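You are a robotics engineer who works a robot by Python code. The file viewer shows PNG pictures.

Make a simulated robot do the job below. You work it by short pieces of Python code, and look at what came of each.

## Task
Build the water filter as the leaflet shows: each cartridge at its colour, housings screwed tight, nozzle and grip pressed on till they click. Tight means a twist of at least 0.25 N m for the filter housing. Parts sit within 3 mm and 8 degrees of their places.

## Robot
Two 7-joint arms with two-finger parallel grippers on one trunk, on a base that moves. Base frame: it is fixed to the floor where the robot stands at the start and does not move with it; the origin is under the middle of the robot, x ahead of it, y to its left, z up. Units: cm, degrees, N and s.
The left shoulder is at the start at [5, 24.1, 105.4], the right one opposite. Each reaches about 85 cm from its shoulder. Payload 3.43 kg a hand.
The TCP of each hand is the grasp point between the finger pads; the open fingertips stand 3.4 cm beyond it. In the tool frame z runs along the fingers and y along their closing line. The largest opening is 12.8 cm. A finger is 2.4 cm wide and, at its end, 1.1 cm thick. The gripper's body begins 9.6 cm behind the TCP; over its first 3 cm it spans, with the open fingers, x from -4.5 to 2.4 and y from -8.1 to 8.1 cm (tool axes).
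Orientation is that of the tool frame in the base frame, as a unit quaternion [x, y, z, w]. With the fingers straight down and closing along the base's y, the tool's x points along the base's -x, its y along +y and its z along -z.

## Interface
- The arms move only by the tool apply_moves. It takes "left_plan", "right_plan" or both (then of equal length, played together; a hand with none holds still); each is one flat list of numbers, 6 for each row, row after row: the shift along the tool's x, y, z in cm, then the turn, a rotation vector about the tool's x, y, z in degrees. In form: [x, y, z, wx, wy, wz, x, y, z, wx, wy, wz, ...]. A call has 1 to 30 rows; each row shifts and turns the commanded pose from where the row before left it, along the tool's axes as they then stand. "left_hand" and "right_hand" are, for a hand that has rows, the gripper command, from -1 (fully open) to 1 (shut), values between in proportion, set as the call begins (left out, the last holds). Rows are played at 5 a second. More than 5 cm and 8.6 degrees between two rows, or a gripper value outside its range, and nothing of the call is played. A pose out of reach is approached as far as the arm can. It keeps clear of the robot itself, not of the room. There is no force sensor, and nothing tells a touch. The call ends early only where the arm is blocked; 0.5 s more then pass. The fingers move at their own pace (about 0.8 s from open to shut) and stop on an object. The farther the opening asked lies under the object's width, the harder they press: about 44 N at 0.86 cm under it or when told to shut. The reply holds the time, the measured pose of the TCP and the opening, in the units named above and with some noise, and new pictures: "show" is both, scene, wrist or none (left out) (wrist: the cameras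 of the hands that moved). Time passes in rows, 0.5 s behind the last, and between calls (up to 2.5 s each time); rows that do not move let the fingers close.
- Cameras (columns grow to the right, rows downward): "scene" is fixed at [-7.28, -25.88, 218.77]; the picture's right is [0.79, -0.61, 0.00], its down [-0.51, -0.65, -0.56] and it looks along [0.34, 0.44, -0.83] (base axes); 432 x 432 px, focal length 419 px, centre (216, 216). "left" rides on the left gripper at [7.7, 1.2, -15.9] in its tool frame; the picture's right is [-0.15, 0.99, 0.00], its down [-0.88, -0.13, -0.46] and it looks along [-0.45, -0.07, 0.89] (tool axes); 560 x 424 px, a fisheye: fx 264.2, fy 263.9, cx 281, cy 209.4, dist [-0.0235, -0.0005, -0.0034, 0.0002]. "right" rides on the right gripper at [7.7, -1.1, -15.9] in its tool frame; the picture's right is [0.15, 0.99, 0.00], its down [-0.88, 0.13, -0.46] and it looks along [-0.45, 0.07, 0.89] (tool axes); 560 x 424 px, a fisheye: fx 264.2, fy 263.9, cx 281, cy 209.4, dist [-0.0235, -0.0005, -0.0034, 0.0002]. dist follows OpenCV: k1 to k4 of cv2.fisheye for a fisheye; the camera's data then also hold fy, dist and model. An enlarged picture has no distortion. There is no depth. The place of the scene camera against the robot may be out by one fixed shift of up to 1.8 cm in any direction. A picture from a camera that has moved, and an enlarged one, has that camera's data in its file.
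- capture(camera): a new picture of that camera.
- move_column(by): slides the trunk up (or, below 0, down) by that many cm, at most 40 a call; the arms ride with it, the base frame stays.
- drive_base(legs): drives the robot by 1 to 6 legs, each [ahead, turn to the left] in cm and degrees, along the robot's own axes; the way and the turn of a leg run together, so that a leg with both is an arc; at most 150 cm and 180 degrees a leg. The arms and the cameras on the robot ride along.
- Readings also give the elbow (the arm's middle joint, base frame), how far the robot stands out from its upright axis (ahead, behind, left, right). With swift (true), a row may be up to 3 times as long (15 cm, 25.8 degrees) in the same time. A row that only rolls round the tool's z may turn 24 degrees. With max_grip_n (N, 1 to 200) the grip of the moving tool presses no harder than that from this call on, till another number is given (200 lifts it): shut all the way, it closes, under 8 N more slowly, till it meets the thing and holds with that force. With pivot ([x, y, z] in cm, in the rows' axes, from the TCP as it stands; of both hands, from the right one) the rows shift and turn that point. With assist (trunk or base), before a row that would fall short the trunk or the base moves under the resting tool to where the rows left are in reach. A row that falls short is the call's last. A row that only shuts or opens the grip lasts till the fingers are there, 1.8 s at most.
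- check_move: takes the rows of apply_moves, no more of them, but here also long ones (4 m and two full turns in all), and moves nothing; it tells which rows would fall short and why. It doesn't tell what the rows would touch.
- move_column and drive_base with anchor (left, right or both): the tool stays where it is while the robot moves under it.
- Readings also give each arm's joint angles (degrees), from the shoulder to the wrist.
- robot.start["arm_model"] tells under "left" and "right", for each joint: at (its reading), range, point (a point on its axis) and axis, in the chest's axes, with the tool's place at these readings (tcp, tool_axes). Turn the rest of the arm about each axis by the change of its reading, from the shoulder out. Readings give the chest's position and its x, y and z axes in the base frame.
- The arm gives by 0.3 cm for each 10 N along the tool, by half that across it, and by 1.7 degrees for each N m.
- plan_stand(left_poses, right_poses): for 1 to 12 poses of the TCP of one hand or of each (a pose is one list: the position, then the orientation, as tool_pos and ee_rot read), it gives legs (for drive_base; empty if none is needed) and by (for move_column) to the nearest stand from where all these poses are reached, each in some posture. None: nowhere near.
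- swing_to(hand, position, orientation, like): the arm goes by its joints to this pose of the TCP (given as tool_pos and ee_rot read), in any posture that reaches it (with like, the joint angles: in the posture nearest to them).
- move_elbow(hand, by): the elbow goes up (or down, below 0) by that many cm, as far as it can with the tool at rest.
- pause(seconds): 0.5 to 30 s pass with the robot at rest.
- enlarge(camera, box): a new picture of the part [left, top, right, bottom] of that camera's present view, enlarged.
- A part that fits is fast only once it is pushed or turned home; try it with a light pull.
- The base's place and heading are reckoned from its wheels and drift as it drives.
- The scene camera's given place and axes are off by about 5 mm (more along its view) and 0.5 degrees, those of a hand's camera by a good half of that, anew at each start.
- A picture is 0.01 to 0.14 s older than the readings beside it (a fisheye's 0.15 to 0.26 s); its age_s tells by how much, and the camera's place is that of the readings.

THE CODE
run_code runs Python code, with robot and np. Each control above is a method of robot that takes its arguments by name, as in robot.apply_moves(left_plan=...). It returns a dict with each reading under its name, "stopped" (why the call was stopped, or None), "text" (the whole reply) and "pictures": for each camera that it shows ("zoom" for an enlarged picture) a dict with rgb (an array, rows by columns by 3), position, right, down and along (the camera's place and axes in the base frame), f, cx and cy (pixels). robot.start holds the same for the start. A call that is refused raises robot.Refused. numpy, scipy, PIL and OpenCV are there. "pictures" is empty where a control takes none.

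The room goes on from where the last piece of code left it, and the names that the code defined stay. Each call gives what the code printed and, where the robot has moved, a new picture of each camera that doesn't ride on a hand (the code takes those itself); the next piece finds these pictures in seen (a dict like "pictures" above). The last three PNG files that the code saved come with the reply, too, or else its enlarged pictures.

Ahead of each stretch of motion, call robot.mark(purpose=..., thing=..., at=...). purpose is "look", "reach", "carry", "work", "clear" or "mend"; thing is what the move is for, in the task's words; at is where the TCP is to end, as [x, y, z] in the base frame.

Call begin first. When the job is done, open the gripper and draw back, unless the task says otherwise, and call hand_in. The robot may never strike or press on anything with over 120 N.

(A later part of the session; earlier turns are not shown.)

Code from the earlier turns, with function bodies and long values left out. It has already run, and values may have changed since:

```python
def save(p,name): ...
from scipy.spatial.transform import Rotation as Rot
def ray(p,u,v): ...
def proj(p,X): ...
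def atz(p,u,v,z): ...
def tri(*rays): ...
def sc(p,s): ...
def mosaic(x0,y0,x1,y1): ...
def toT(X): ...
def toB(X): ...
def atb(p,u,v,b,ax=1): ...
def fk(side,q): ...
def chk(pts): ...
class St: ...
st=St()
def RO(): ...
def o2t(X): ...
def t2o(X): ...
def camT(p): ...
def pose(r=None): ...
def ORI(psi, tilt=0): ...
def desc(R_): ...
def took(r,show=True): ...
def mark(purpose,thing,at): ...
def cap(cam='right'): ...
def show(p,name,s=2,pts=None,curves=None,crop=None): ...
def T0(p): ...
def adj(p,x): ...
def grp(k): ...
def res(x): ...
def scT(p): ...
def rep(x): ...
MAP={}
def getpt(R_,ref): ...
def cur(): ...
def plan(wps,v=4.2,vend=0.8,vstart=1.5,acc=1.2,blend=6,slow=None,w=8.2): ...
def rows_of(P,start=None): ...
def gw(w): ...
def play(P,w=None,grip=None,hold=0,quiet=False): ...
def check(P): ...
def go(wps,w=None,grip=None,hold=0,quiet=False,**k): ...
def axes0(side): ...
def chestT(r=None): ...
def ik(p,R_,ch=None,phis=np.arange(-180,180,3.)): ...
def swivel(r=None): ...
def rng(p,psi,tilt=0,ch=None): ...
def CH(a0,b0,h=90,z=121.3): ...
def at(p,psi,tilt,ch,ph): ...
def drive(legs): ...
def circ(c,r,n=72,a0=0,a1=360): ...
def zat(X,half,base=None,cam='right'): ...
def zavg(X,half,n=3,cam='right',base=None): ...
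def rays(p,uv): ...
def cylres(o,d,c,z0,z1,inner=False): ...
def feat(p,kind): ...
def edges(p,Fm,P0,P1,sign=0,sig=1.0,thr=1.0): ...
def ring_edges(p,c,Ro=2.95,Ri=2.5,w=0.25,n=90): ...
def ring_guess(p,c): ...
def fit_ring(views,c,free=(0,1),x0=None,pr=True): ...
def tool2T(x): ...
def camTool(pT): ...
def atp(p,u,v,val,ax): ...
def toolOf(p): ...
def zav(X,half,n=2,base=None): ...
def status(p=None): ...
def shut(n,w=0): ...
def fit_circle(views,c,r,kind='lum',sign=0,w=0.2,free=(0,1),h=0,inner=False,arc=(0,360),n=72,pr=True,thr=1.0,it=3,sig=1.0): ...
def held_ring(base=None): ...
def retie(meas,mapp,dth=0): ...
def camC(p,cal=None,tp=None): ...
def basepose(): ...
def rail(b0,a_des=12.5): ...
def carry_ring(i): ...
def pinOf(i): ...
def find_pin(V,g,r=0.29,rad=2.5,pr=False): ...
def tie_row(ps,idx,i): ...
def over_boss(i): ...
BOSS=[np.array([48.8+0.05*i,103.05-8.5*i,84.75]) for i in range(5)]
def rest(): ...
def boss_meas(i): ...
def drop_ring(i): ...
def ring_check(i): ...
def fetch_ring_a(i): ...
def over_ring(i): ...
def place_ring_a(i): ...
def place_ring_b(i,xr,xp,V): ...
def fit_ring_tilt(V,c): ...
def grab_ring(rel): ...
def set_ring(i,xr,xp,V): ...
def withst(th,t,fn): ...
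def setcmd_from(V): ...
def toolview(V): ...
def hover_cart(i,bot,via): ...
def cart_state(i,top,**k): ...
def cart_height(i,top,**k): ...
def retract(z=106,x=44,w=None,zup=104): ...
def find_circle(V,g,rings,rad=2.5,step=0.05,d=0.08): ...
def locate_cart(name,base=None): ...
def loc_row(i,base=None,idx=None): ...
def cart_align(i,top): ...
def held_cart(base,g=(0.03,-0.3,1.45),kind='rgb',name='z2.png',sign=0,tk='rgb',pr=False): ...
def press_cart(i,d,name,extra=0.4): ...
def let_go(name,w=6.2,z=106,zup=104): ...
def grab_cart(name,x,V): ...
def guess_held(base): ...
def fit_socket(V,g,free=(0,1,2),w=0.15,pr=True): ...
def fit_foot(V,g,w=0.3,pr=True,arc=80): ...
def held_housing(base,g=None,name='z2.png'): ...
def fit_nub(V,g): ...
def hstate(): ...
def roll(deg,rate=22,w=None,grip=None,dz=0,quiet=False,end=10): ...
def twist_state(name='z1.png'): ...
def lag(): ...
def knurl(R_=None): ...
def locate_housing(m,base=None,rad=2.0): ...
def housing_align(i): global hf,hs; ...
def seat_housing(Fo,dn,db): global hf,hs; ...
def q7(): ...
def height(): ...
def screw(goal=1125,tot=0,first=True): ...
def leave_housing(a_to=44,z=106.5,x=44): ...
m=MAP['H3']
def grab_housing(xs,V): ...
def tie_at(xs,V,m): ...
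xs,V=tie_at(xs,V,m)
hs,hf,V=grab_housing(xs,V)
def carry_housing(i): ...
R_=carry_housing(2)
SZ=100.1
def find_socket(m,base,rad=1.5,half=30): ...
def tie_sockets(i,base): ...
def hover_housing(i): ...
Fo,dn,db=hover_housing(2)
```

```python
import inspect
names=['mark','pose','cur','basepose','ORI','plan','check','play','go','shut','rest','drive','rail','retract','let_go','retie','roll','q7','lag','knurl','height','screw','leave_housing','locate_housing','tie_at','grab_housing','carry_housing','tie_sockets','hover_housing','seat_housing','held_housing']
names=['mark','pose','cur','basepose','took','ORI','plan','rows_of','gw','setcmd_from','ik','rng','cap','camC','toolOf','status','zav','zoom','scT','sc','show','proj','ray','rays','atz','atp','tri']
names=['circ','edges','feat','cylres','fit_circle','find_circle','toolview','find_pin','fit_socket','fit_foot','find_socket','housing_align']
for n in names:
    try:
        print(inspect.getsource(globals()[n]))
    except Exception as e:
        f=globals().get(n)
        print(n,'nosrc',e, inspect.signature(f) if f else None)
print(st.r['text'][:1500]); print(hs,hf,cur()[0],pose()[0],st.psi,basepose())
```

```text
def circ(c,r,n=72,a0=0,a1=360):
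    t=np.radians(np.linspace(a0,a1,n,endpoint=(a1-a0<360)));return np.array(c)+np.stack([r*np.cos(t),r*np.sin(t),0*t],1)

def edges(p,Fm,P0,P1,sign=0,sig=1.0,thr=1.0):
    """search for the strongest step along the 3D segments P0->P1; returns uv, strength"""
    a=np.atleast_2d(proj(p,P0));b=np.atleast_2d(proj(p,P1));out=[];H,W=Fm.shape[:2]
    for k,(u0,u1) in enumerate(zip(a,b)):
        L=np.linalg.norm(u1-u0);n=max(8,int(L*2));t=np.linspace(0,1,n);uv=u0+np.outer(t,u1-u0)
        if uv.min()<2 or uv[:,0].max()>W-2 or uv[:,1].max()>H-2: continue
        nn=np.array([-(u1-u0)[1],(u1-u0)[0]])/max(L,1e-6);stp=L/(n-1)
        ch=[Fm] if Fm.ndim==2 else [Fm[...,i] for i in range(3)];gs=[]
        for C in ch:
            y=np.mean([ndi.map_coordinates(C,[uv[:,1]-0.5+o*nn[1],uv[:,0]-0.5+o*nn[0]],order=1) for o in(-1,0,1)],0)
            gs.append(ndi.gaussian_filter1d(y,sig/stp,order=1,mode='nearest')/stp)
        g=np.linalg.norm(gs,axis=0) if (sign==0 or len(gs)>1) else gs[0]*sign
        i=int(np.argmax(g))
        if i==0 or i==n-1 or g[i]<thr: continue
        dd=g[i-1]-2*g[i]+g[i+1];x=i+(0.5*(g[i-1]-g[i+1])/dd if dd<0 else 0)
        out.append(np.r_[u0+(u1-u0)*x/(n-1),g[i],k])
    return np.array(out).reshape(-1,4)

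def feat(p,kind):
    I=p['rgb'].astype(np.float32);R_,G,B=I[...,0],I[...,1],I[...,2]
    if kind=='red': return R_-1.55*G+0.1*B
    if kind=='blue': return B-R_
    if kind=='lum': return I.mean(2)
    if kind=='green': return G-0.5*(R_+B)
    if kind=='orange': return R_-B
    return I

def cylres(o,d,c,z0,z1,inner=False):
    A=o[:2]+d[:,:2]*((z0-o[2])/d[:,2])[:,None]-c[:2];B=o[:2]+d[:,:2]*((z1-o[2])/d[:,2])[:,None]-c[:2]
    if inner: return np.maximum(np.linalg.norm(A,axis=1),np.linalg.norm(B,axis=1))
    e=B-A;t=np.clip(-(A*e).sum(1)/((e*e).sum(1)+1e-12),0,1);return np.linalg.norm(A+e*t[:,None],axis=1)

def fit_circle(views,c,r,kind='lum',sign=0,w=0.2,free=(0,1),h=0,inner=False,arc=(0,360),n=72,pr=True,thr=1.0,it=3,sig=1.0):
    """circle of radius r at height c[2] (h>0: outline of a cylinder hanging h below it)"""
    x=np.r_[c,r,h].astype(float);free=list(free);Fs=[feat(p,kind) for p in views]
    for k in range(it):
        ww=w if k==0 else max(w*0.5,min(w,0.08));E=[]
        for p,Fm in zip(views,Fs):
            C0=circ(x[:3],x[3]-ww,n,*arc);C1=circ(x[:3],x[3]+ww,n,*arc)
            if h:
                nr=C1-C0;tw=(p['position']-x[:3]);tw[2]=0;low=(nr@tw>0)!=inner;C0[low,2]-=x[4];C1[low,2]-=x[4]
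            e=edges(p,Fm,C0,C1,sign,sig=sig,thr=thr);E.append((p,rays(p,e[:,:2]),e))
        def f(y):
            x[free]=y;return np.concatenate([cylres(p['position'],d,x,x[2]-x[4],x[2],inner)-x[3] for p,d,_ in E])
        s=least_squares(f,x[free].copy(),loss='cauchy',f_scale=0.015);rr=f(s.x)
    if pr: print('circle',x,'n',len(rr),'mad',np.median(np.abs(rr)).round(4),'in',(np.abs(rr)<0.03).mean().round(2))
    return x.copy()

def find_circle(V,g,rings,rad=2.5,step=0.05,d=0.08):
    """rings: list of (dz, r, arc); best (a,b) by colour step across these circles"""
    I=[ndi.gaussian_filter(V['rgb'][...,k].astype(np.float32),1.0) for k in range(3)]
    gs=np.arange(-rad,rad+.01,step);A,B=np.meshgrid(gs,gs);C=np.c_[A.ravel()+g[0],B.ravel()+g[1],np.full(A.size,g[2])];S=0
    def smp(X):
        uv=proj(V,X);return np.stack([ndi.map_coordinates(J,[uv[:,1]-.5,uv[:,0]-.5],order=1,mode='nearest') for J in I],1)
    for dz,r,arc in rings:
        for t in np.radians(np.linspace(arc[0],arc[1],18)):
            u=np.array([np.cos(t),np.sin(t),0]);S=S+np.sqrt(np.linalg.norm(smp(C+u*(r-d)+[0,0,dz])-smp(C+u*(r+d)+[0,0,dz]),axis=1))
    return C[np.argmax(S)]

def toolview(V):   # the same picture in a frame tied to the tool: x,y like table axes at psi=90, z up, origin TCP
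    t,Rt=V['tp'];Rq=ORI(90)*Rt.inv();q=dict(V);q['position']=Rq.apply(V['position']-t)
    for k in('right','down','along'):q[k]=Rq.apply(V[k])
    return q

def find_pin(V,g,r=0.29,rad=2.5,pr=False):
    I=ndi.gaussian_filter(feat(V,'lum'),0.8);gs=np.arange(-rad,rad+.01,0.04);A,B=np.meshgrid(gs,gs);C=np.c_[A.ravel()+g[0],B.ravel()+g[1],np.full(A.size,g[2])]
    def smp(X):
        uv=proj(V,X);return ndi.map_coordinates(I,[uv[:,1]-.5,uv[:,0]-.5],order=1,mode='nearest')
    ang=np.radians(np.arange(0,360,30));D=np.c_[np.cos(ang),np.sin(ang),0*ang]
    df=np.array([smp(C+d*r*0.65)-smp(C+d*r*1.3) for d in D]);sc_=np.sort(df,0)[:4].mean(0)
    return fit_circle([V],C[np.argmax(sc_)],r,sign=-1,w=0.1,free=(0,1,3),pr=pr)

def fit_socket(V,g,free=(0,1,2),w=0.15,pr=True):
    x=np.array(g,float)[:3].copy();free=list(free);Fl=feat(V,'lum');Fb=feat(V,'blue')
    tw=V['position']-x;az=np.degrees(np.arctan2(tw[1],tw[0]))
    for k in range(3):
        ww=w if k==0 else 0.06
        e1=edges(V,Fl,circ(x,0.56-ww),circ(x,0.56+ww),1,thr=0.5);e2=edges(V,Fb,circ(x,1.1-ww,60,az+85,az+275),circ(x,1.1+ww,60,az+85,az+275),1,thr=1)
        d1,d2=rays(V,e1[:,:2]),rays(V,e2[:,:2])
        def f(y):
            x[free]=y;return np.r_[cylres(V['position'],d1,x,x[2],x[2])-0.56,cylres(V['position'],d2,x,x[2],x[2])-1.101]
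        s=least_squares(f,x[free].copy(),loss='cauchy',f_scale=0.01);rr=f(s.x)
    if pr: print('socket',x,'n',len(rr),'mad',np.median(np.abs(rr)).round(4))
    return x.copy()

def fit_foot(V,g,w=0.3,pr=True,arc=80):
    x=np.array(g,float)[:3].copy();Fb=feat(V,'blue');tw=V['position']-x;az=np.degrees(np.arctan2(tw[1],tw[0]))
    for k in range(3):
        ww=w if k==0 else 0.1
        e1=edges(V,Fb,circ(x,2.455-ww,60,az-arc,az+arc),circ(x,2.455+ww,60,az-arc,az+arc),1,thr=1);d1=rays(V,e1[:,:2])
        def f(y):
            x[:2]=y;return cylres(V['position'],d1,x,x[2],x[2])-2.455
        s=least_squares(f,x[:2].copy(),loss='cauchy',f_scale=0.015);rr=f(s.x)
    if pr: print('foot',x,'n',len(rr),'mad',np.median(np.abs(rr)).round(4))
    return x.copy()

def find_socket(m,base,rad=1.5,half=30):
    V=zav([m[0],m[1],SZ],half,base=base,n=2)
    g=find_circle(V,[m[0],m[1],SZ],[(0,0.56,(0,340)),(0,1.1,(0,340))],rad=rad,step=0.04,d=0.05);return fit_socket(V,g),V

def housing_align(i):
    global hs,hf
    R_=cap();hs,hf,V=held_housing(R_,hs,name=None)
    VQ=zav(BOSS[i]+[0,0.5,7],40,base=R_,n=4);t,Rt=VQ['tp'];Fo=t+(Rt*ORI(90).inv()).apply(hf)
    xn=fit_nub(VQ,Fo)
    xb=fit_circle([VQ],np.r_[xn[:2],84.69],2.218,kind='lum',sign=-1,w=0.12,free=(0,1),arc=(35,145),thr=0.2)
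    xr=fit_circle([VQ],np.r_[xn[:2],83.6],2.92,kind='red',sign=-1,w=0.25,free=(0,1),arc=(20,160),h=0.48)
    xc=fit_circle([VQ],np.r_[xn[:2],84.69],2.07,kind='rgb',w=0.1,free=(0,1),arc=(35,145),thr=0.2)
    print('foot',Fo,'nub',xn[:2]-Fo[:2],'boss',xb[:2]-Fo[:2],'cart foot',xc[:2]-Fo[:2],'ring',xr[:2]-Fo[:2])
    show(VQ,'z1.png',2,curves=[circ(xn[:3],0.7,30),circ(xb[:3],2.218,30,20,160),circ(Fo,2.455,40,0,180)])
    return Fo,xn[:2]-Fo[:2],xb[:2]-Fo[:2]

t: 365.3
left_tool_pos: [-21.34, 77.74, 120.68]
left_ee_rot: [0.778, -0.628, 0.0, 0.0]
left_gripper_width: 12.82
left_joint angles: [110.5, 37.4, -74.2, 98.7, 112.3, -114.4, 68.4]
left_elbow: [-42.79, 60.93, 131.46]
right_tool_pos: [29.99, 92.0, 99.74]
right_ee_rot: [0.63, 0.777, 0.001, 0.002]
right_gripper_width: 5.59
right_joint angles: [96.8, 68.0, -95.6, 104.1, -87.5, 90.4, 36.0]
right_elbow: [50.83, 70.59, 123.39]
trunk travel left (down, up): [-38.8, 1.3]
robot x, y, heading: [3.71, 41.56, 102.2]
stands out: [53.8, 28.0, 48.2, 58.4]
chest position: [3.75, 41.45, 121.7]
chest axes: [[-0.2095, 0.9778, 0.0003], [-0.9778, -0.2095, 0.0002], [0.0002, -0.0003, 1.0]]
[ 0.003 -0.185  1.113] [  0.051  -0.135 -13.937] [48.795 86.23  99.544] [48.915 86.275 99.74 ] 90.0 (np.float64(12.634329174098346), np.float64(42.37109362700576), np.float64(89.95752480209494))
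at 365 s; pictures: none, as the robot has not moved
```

```python
def roll_piv(deg,piv,rate=22,grip=16,end=10,dz=0.05):
    p,R_=cur();A=abs(deg);piv=np.array(piv,float)
    ss=np.linspace(0,A,500);vv=np.minimum(rate,np.minimum(np.sqrt(8**2+2*7*ss),np.sqrt(end**2+2*6*(A-ss))))
    tt=np.r_[0,np.cumsum(np.diff(ss)/vv[1:])];n=max(1,int(np.ceil(tt[-1])));sk=np.interp(np.arange(1,n+1)*tt[-1]/n,tt,ss)*np.sign(deg)
    if dz: a0=np.sign(deg)*6;sk=np.r_[a0,sk[np.abs(sk)>8]]
    d=np.diff(np.r_[0,sk]);rows=np.zeros((len(d),6));rows[:,5]=d;rows[0,2]=dz
    r=robot.apply_moves(right_plan=[round(float(x),4) for x in rows.ravel()],pivot=[float(x) for x in piv],right_hand=1,max_grip_n=grip);took(r,show=True)
    if r['stopped']: print(r['text']);raise RuntimeError('stopped')
    R2=R_*Rot.from_euler('z',deg,degrees=True);st.cmd=(p+R_.apply(piv+[0,0,dz])-R2.apply(piv),R2);st.psi-=deg
    print('   rows',len(d),'err',pose()[0]-st.cmd[0],np.degrees((pose()[1]*st.cmd[1].inv()).as_rotvec()));return r
mark('work','filter housing',cur()[0]-[0,0,0.7])
A=167-q7()
try:
    roll_piv(A,[-0.19,0,0])
except robot.Refused as e:
    print('refused',e); roll_piv(A,[-0.19,0,0],rate=8.4,end=8)
tot3=A
rest();print(lag(),height(),q7())
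```

```text
t 367.5 stop None | tcp [49.058 85.896 99.65 ] psi -41.21 zaxis(deg) [-0.257 -0.256] w 5.67 | q [96.5, 68.8, -95.7, 104.5, -87.3, 89.8, 166.8] elbow [ 65.015  60.351 123.15 ] | base [12.606 42.479] 90.1 chest [ 12.694  42.409 121.99 ]
   rows 9 err [ 0.12  -0.019  0.156] [-0.256  0.256 -0.209]
socket [ 0.03  -0.191  1.103] n 132 mad 0.0032
foot [ -0.039  -0.128 -13.947] n 60 mad 0.0057
-0.31505207678323366 84.14068247375783 166.8
at 368 s; pictures: scene, z2.png
```

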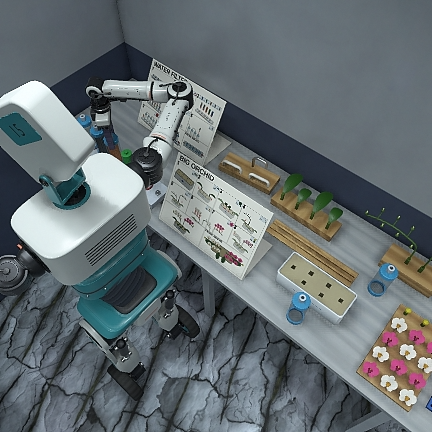

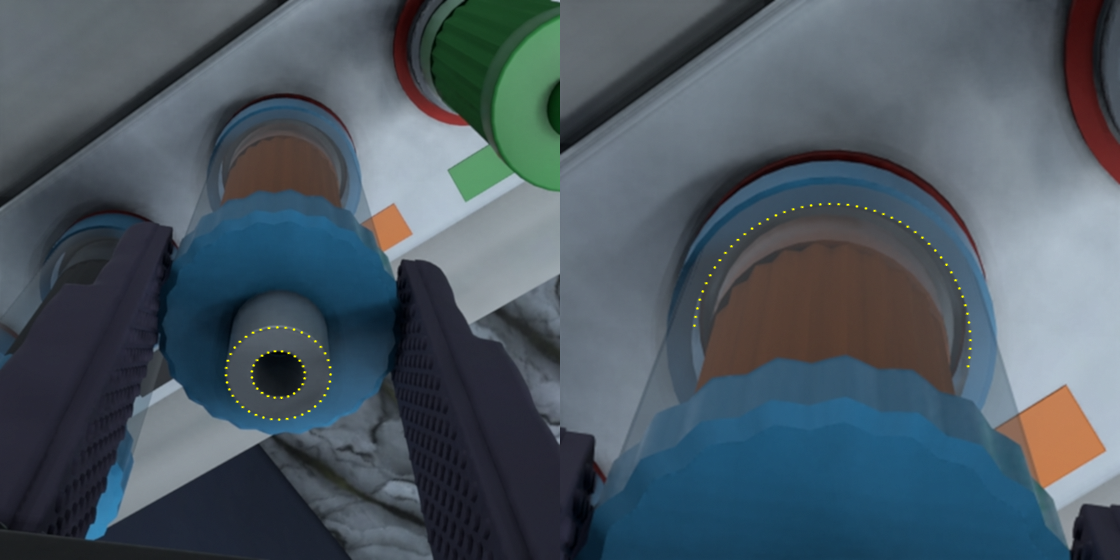

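```python
def roll(deg,rate=22,w=None,grip=None,dz=0,quiet=False,end=10,dxy=None):
    p,R_=cur();P=[];A=abs(deg)
    ss=np.linspace(0,A,500);vv=np.minimum(rate,np.minimum(np.sqrt(8**2+2*7*ss),np.sqrt(end**2+2*6*(A-ss))))
    tt=np.r_[0,np.cumsum(np.diff(ss)/vv[1:])];n=max(1,int(np.ceil(tt[-1])));sk=np.interp(np.arange(1,n+1)*tt[-1]/n,tt,ss)*np.sign(deg)
    if dz or dxy is not None:
        p=p+R_.apply([*(dxy if dxy is not None else (0,0)),dz]);a0=np.sign(deg)*min(7,A);sk=np.r_[a0,sk[np.abs(sk)>abs(a0)+2]]
        if abs(sk[-1]-deg)>1e-6: sk=np.r_[sk,deg]
    for s_ in sk: P.append((p,R_*Rot.from_euler('z',s_,degrees=True),st.psi-s_))
    rows=np.array(rows_of(P)).reshape(-1,6);rows[np.abs(rows)<2e-3]=0;kw={}
    if w is not None: kw['right_hand']=gw(w)
    if grip is not None: kw['max_grip_n']=grip
    r=robot.apply_moves(right_plan=[float(x) for x in rows.ravel()],**kw);took(r,show=not quiet)
    if r['stopped']: print(r['text']);raise RuntimeError('stopped')
    st.cmd=(P[-1][0],P[-1][1]);st.psi=P[-1][2]
    print('   rows',len(P),'err',pose()[0]-st.cmd[0],np.degrees((pose()[1]*st.cmd[1].inv()).as_rotvec()));return r
def screw(goal=1125,tot=0,first=True,dxy=None,nmax=9):
    for _ in range(nmax):
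        if not first:
            back=min(q7()+167,max(goal-tot+25,120))
            play([(cur()[0],cur()[1],st.psi)],w=7.1,quiet=True);roll(-back,w=7.1,end=14,quiet=True,dxy=dxy);dxy=None;play([(cur()[0],cur()[1],st.psi)],w=0,grip=16,quiet=True)
        k0=knurl()[0];A=min(167-q7(),goal-tot);last=(A==goal-tot)
        roll(A,w=0,grip=16,dz=0.05 if first else (0.2 if A>200 else 0.1),quiet=True,end=5 if last else 10);tot+=A;first=False
        l=lag();k=(knurl()[0]-k0+7.5)%15-7.5;h=height();print('== total',round(tot),'lag %.2f slip %.1f foot %.2f q7 %.0f'%(l,k,h,q7()))
        if l>0.6 or last: break
    return tot,l
tot3,l=screw(tot=tot3,first=False,dxy=(-0.19,0),nmax=1)
```

```text
rows 18 err [-0.031 -0.039  0.106] [-0.103  0.235  0.14 ]
   rows 18 err [ 0.066 -0.111  0.096] [ 0.103 -0.051 -0.047]
socket [0.01  0.019 1.14 ] n 132 mad 0.0039
foot [  0.019   0.074 -13.91 ] n 60 mad 0.0053
== total 465 lag -0.10 slip -0.1 foot 83.90 q7 167
at 379 s; pictures: scene, z2.png
```

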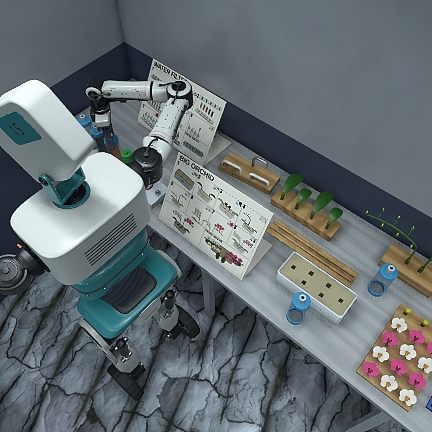

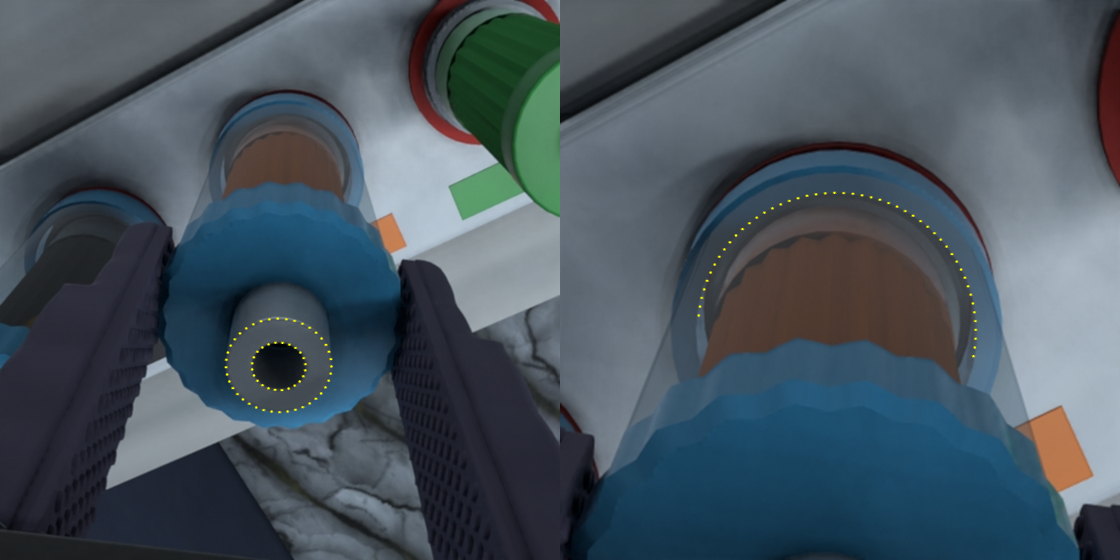

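```python
tot3,l=screw(goal=1130,tot=tot3,first=False)
```

```text
rows 17 err [ 0.162 -0.091  0.046] [-0.104  0.234  0.405]
   rows 18 err [ 0.131 -0.044  0.016] [ 0.001  0.256 -0.17 ]
socket [ 0.016 -0.003  1.13 ] n 132 mad 0.0032
foot [ -0.002   0.047 -13.92 ] n 60 mad 0.0056
== total 799 lag -0.19 slip -0.0 foot 83.69 q7 168
   rows 17 err [ 0.04  -0.229  0.076] [-0.088  0.073  0.149]
   rows 18 err [0.022 0.021 0.186] [0.152 0.056 0.01 ]
socket [-0.075  0.372  1.96 ] n 76 mad 0.0236
foot [ -0.003   0.338 -13.09 ] n 58 mad 0.0073
== total 1130 lag 0.07 slip 4.5 foot 84.37 q7 164
at 400 s; pictures: scene, z2.png
```

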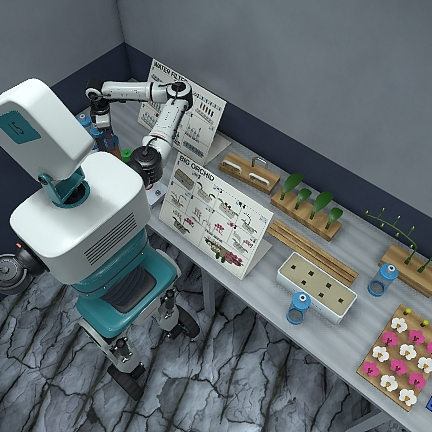

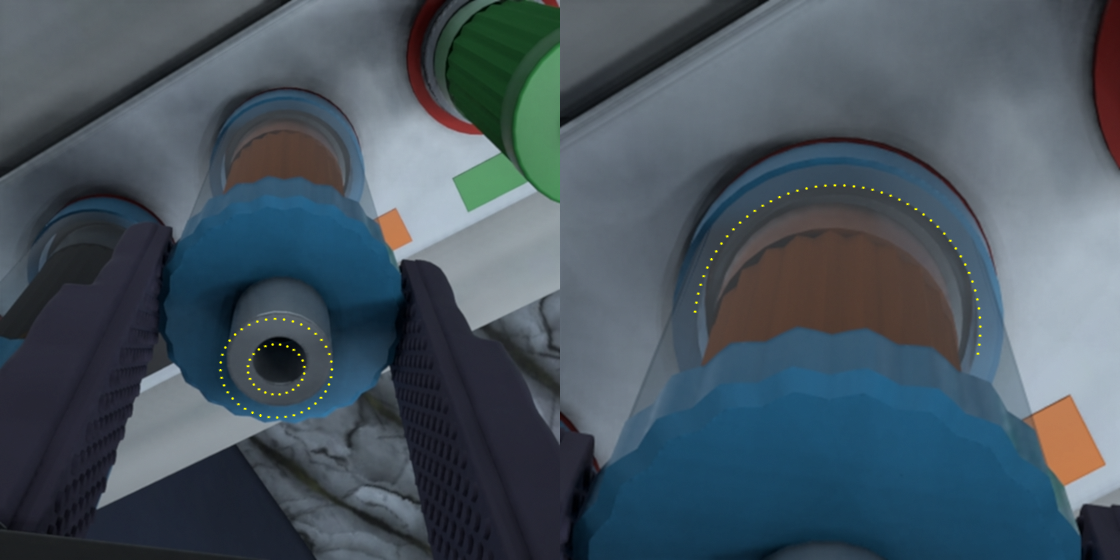

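```python
hs,hf,V=held_housing(cap());print(knurl(),[round(lag(),2) for _ in range(3)],height(),q7())
```

```text
socket [0.015 0.132 1.086] n 132 mad 0.0032
foot [  0.021   0.204 -13.964] n 60 mad 0.0044
socket [0.015 0.133 1.088] n 132 mad 0.0034
foot [  0.02    0.204 -13.962] n 60 mad 0.0054
(14.55, 0.036) [np.float64(0.07), np.float64(0.07), np.float64(0.07)] 83.49642571744309 163.9
at 400 s; pictures: z2.png
```

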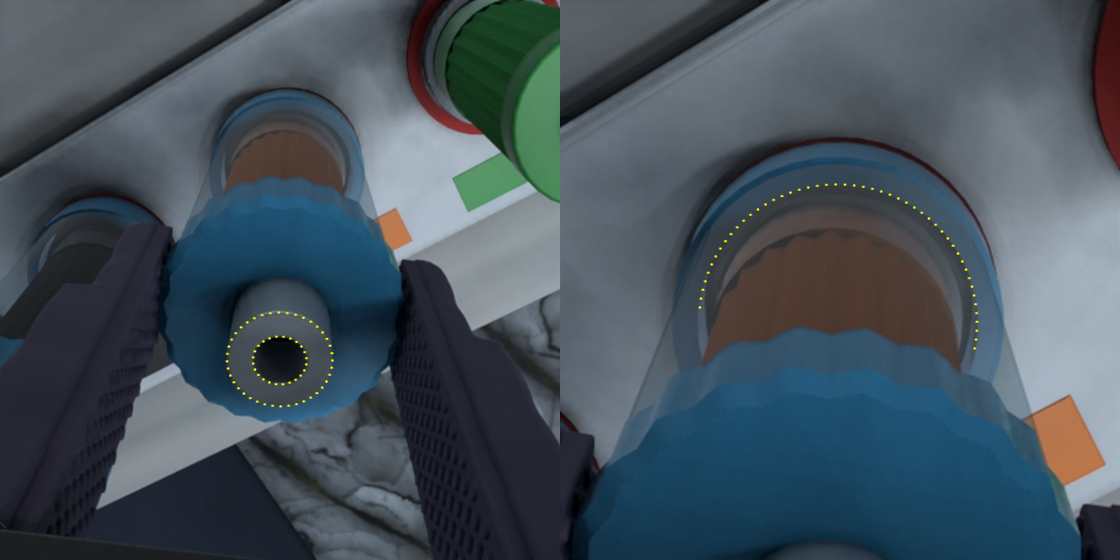

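```python
k0=knurl()[0]
shut(30); roll(2.0,w=0,grip=30,quiet=True); rest()
print('lag',round(lag(),2),'slip',(knurl()[0]-k0+7.5)%15-7.5,'q7',q7())
```

```text
t 401.0 stop None | tcp [48.818 86.061 99.08 ] psi -37.90 zaxis(deg) [-0.055  0.152] w 5.6 | q [93.5, 68.6, -93.9, 104.8, -89.0, 88.9, 163.9] elbow [ 65.052  60.241 122.96 ] | base [12.609 42.489] 90.1 chest [ 12.63   42.587 122.34 ]
   rows 1 err [0.022 0.021 0.186] [ 0.152  0.056 -0.102]
   rows 1 err [-0.022  0.051  0.186] [0.256 0.003 0.842]
lag 0.8 slip 1.8200000000000003 q7 165.1
at 402 s; pictures: scene, 971_zoom.png, 977_zoom.png
```

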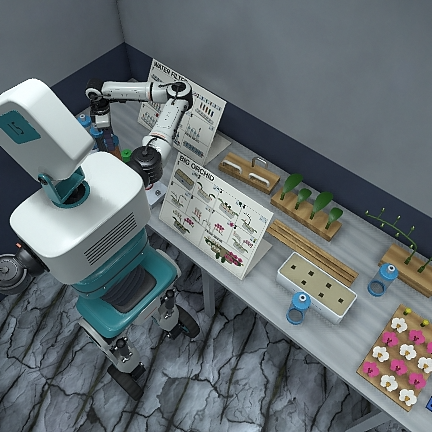

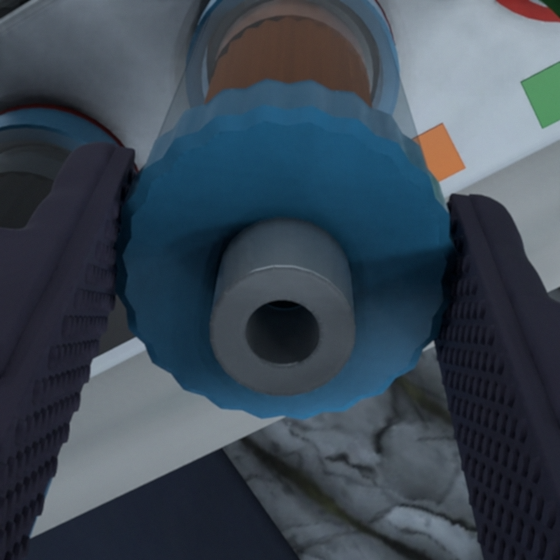

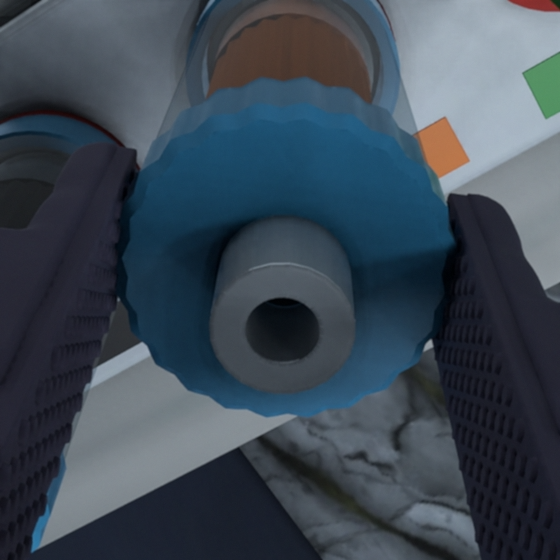

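```python
leave_housing()
m=np.array([43.7,-9.27]);print({k:v for k,v in MAP.items() if k.startswith('H')})
mark('reach','filter housing',[m[0],m[1],95.5]);rail(m[1]-44);rest()
R_=cap();xs,V=locate_housing(m,R_);show(camC(R_),'z1.png',2,pts=[xs])
```

```text
t 403.2 stop None | tcp [48.878 85.915 98.99 ] psi -39.68 zaxis(deg) [0.05  0.103] w 7.17 | q [93.4, 68.6, -93.9, 104.9, -89.1, 89.0, 165.9] elbow [ 64.954  60.497 122.9  ] | base [12.606 42.479] 90.1 chest [ 12.609  42.54  122.34 ]
   rows 1 err [ 0.083 -0.125  0.096] [ 0.103 -0.05   0.12 ]
17 rows: every row is in reach
t 406.9 stop None | tcp [ 44.03   86.579 106.59 ] psi 90.04 zaxis(deg) [ 0.233 -0.106] w 7.17 | q [99.4, 61.2, -87.7, 104.3, -82.9, 99.3, 43.7] elbow [ 63.042  64.018 125.17 ] | base [12.609 42.489] 90.1 chest [ 12.637  42.432 122.52 ]
   rows 17 err [ 0.03 -0.02  0.09] [-0.106 -0.233  0.044]
{'H1': array([64.916, 87.414, 96.8  ]), 'H2': array([61.847, 69.245, 96.8  ]), 'H5': array([ 70.977, -25.111,  96.8  ]), 'H3': array([44.525,  5.918, 96.8  ]), 'H4': array([43.704, -9.271, 96.8  ])}
drive -95.7 0
t 411.8 stop None | tcp [ 44.511  -8.456 106.44 ] psi 89.63 zaxis(deg) [ 0.054 -0.25 ] w 7.17 | q [99.4, 61.3, -87.7, 104.3, -82.9, 99.3, 43.9] elbow [ 63.178 -31.577 125.32 ] | base [ 12.885 -52.359] 89.9 chest [ 12.812 -52.414 122.37 ]
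socket [44.328 -9.11  96.669] n 132 mad 0.0027
at 412 s; pictures: scene, z3.png, z1.png
```

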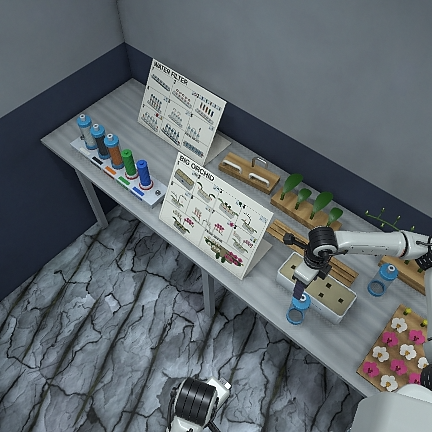

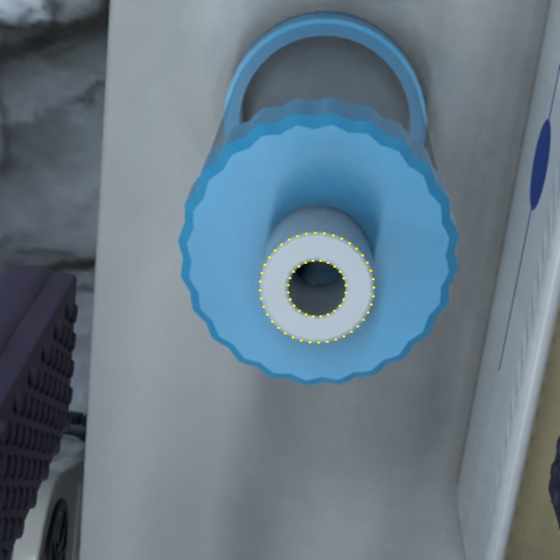

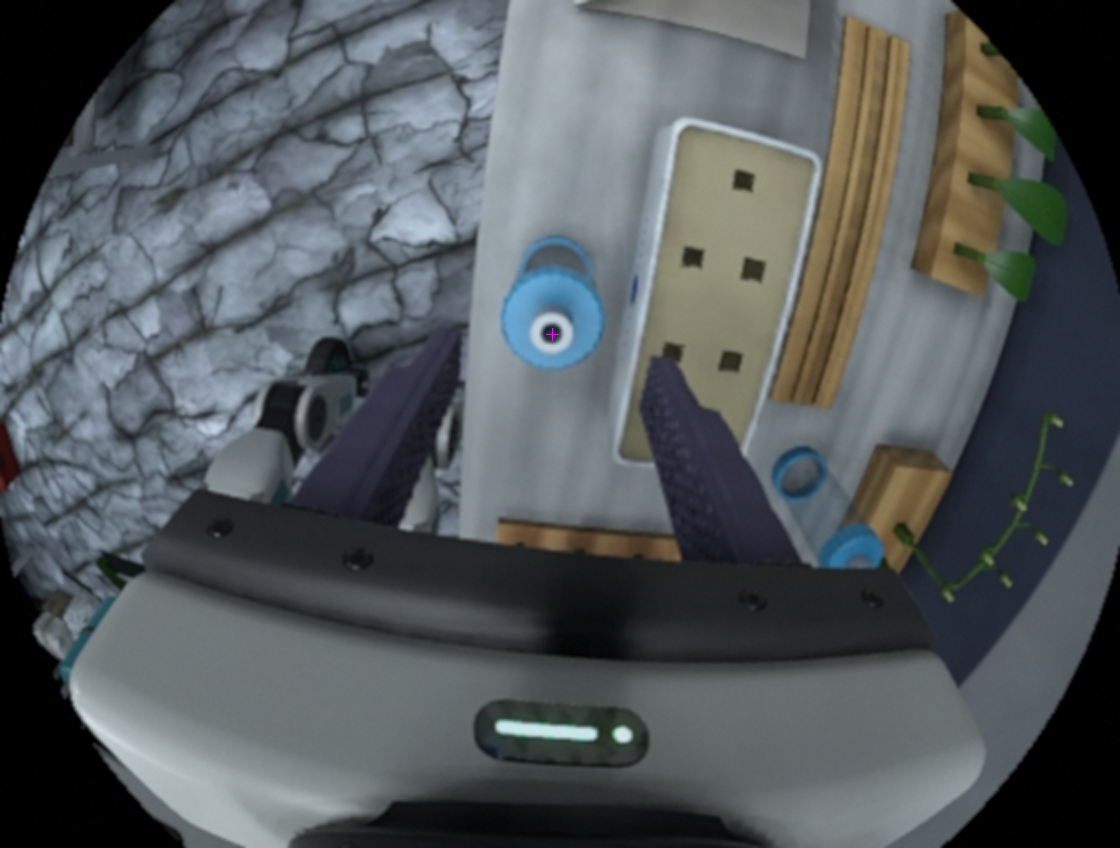

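```python
xs,V=tie_at(xs,V,m)
hs,hf,V=grab_housing(xs,V)
```

```text
Traceback (most recent call last):
  File "code127", line 2, in <module>
    xs,V=tie_at(xs,V,m)
         ~~~~~~^^^^^^^^
  File "code115", line 7, in tie_at
    setcmd_from(V);retie(xs,m);V=camC(V);return np.r_[m[:2],xs[2]],V
                   ~~~~~^^^^^^
  File "code37", line 4, in retie
    Rz=Rot.from_euler('z',-dth,degrees=True);sh=np.array(mapp,float)-Rz.apply(meas);sh[2]=0
                                                ~~~~~~~~~~~~~~~~~~~~^~~~~~~~~~~~~~~
ValueError: operands could not be broadcast together with shapes (2,) (3,)
at 412 s; pictures: none, as the robot has not moved
```

```python
m=MAP['H4'].copy()
xs,V=tie_at(xs,V,m)
hs,hf,V=grab_housing(xs,V)
```

```text
rel [ -0.037  -0.701 -10.011]
5 rows: every row is in reach
t 414.8 stop None | tcp [43.786 -9.23  95.45 ] psi 90.04 zaxis(deg) [-0.233  0.106] w 5.57 | q [86.0, 63.3, -90.7, 107.7, -93.0, 86.3, 44.1] elbow [ 63.114 -32.411 120.88 ] | base [ 12.265 -52.5  ] 89.9 chest [ 12.145 -52.679 122.12 ]
   rows 1 err [0.014 0.043 0.001] [0.106 0.233 0.044]
socket [-0.     0.008  1.161] n 132 mad 0.0021
foot [  0.052  -0.016 -13.889] n 60 mad 0.0038
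at 415 s; pictures: scene, z2.png
```

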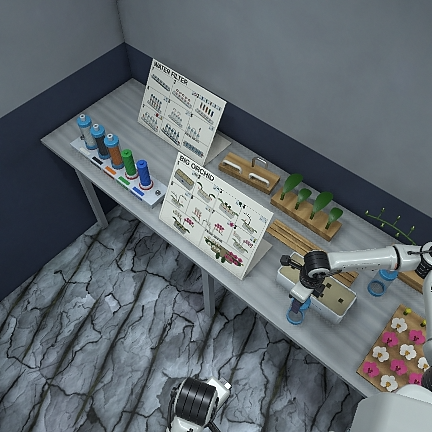

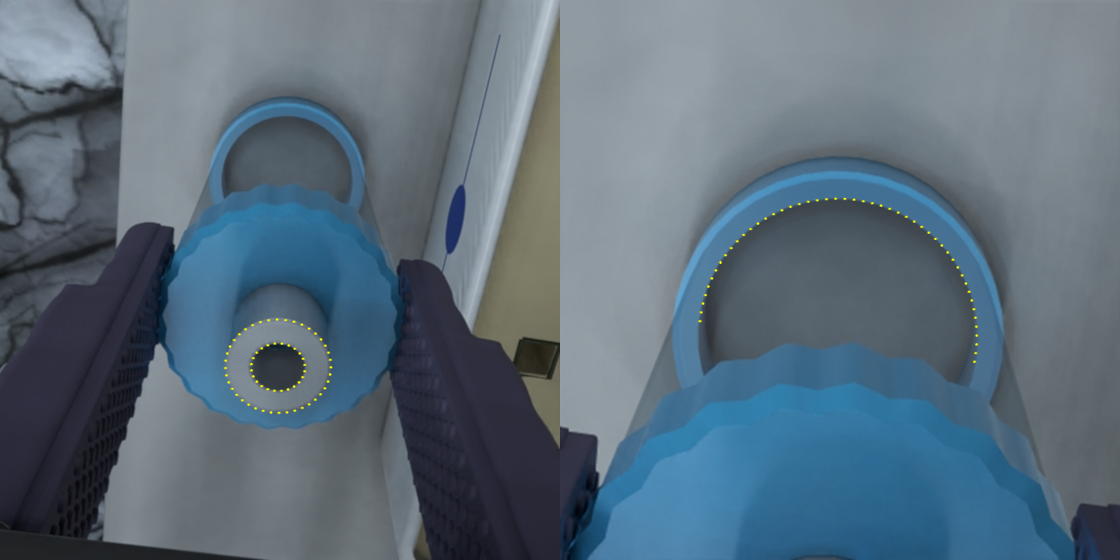

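```python
R_=carry_housing(3)
tie_sockets(3,R_)
```

```text
7 rows: every row is in reach
t 416.7 stop None | tcp [ 44.066  -8.83  114.77 ] psi 90.04 zaxis(deg) [-0.161  0.017] w 5.57 | q [111.5, 57.9, -87.0, 97.7, -75.2, 109.1, 42.2] elbow [ 61.557 -30.9   128.33 ] | base [ 12.265 -52.5  ] 89.9 chest [ 12.252 -52.61  121.34 ]
   rows 7 err [ 0.066 -0.151 -0.03 ] [0.017 0.161 0.044]
drive 85.2 0
t 421.4 stop None | tcp [ 44.533  74.73  114.74 ] psi 90.04 zaxis(deg) [-0.233  0.106] w 5.57 | q [111.4, 57.9, -86.9, 97.7, -75.2, 109.1, 42.3] elbow [ 61.793  52.3   127.73 ] | base [12.412 31.046] 89.6 chest [ 12.641  30.925 121.3  ]
socket [ 48.922  85.846 100.063] n 132 mad 0.0029
socket [48.894 94.392 99.974] n 102 mad 0.0029
socket [ 48.921  85.846 100.066] n 132 mad 0.0029
spacing 8.50045908449292 dth -0.051011578855252086 off [ 0.015 -0.209]
at 422 s; pictures: scene, z1.png
```

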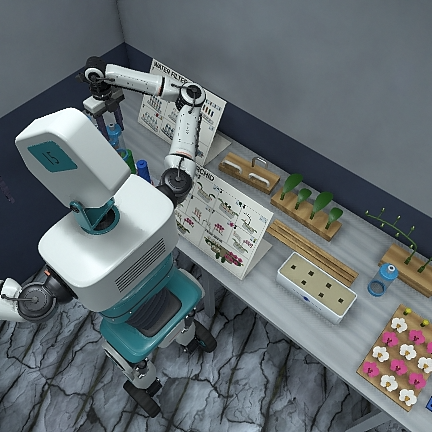

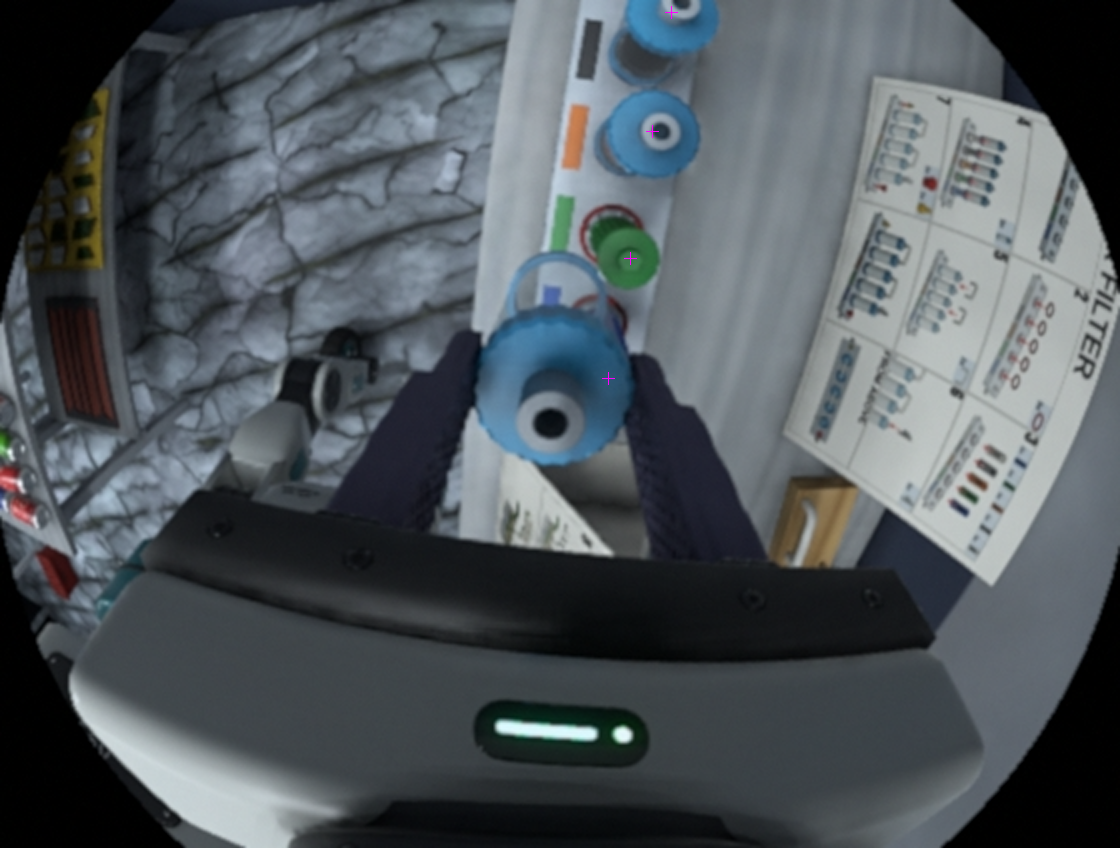

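```python
Fo,dn,db=hover_housing(3)
```

```text
4 rows: every row is in reach
t 423.2 stop None | tcp [ 48.839  77.549 113.24 ] psi 89.92 zaxis(deg) [-0.233  0.106] w 5.57 | q [108.9, 59.2, -87.7, 90.1, -79.8, 108.2, 32.4] elbow [ 62.683  52.296 126.91 ] | base [12.435 31.252] 89.6 chest [ 12.659  31.101 121.3  ]
   rows 4 err [-0.059 -0.017 -0.06 ] [ 0.106  0.233 -0.082]
socket [ 0.003 -0.019  1.114] n 132 mad 0.0021
foot [  0.051  -0.024 -13.936] n 60 mad 0.0063
circle [48.925 77.532 96.98   0.7    0.   ] n 72 mad 0.0009 in 1.0
circle [49.025 77.647 84.69   2.218  0.   ] n 61 mad 0.0139 in 0.66
circle [48.98  77.478 83.6    2.92   0.48 ] n 72 mad 0.0018 in 1.0
circle [48.939 77.54  84.69   2.07   0.   ] n 72 mad 0.0041 in 0.94
foot [48.919 77.584 99.349] nub [ 0.006 -0.052] boss [0.106 0.063] cart foot [ 0.02  -0.044] ring [ 0.061 -0.106]
at 424 s; pictures: scene, z1.png
```

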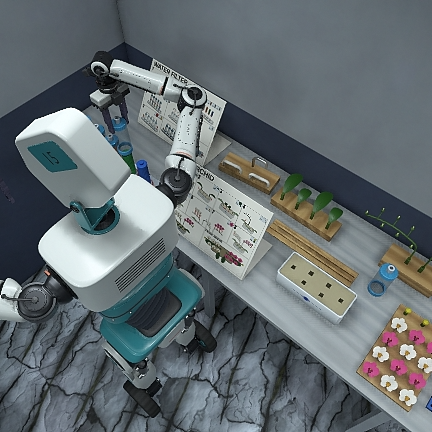

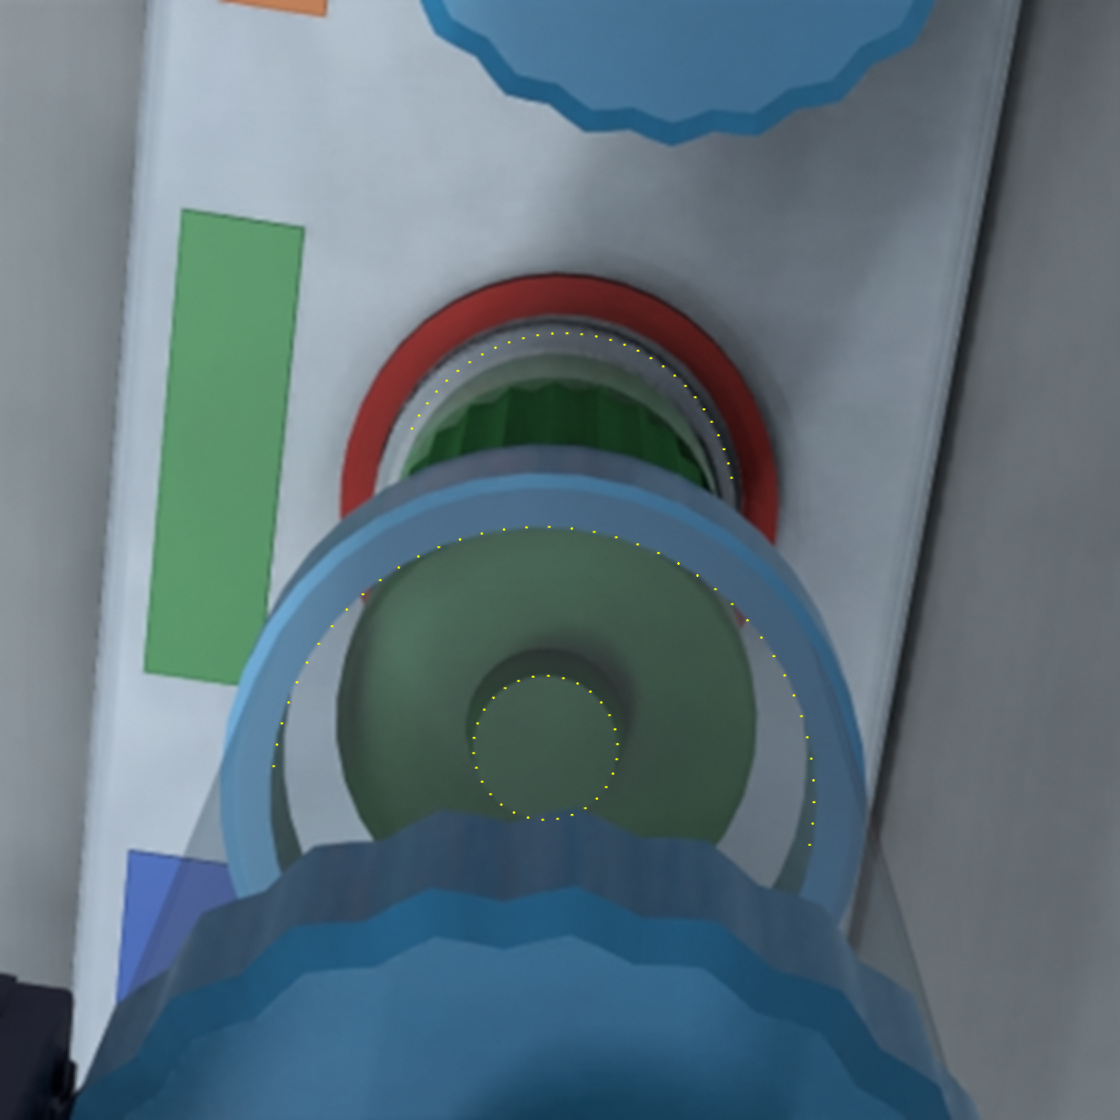

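```python
d=np.array([0.02,-0.045]);fb=seat_housing(Fo,d,d)
```

```text
t 426.0 stop None | tcp [48.973 77.367 99.61 ] psi 90.08 zaxis(deg) [-0.233  0.106] w 5.58 | q [95.8, 63.8, -94.0, 97.7, -87.2, 90.6, 33.4] elbow [ 64.086  51.638 122.59 ] | base [12.435 31.252] 89.6 chest [ 12.659  31.101 121.35 ]
   rows 11 err [ 0.055 -0.154  0.029] [0.106 0.233 0.079]
camtool [48.984 77.49  99.703] -cmd [ 0.066 -0.032  0.122] [-0.031  0.052  0.026]  read-cmd [ 0.055 -0.154  0.029] [0.106 0.233 0.079]
socket [ 0.004 -0.023  1.109] n 132 mad 0.002
foot [  0.048  -0.012 -13.941] n 60 mad 0.0035
slip [ 0.001 -0.004 -0.004] [-0.003  0.012 -0.004] foot bottom 84.16605590984966
at 427 s; pictures: scene, z2.png
```

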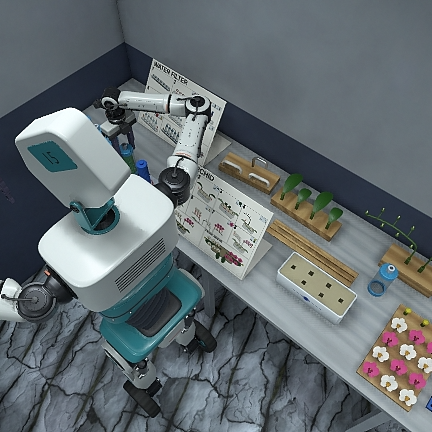

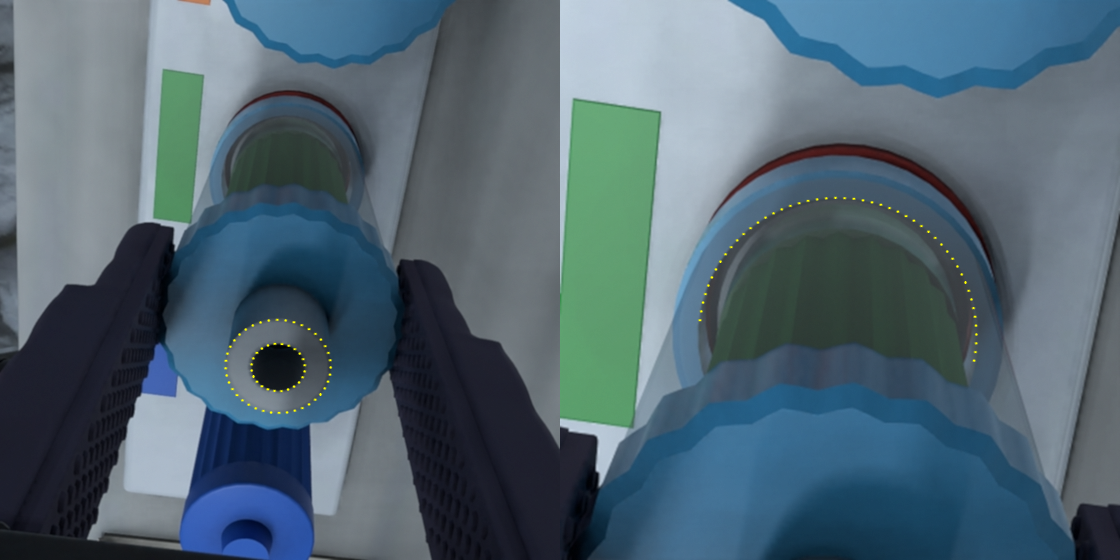

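```python
def height(free=False):
    global hs,hf
    R_=cap();hs,hf,V=held_housing(R_,None,name='z2.png');t,Rt=V['tp'];return (t[2]+pose()[0][2])/2+hs[2]-16.6
def knurl(R_=None):
    R_=R_ or cap();c=camC(R_);t,Rt=c['tp'];V=zav(t+Rt.apply([0,0,1]),64,base=R_,n=1);Q=toolview(V)
    g=find_circle(Q,[0.02,0,1.1],[(0,0.56,(0,340)),(0,1.1,(170,370))],rad=0.6,step=0.03,d=0.05);xs=fit_socket(Q,g,pr=False)
    cc=xs-[0,0,1.95];n=200;e=edges(Q,feat(Q,'blue'),circ(cc,2.5,n,215,325),circ(cc,3.1,n,215,325),-1,thr=1.5)
    d=rays(Q,e[:,:2]);X=Q['position']+d*((cc[2]-Q['position'][2])/d[:,2])[:,None]-cc;r=np.hypot(X[:,0],X[:,1]);th=np.arctan2(X[:,1],X[:,0])
    A=np.c_[np.cos(24*th),np.sin(24*th),np.ones_like(th),np.cos(th),np.sin(th)];w=np.linalg.lstsq(A,r,rcond=None)[0]
    return round(float(np.degrees(np.arctan2(w[1],w[0]))/24%15),2),round(float(np.hypot(w[0],w[1])),3)
tot4,l=screw(goal=1125)
```

```text
rows 9 err [-0.086 -0.145  0.009] [-0.006 -0.256 -0.076]
socket [ 0.006 -0.017  1.115] n 132 mad 0.0028
foot [  0.053  -0.016 -13.935] n 60 mad 0.0049
== total 134 lag -0.03 slip -0.2 foot 84.09 q7 167
   rows 17 err [ 0.15  -0.093  0.089] [-0.087  0.075  0.126]
   rows 18 err [-0.012 -0.181  0.069] [0.054 0.101 0.024]
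socket [ 0.02  -0.027  1.118] n 132 mad 0.0035
foot [ -0.007   0.018 -13.932] n 60 mad 0.0047
== total 468 lag -0.06 slip 0.0 foot 83.91 q7 167
   rows 17 err [-0.118  0.036  0.049] [0.162 0.012 0.17 ]
   rows 18 err [-0.063 -0.037 -0.061] [ 0.107  0.203 -0.376]
socket [0.019 0.048 1.133] n 132 mad 0.0036
foot [  0.006   0.14  -13.917] n 60 mad 0.0044
== total 802 lag -0.37 slip -0.4 foot 83.64 q7 167
   rows 17 err [ 0.06  -0.135  0.059] [-0.087  0.075  0.282]
   rows 18 err [-0.008 -0.069 -0.011] [-0.     0.     0.761]
socket [ 0.019 -0.017  1.09 ] n 132 mad 0.0021
foot [ -0.006   0.026 -13.96 ] n 60 mad 0.0048
== total 1125 lag 0.73 slip -1.0 foot 83.48 q7 155
at 460 s; pictures: scene, z2.png
```

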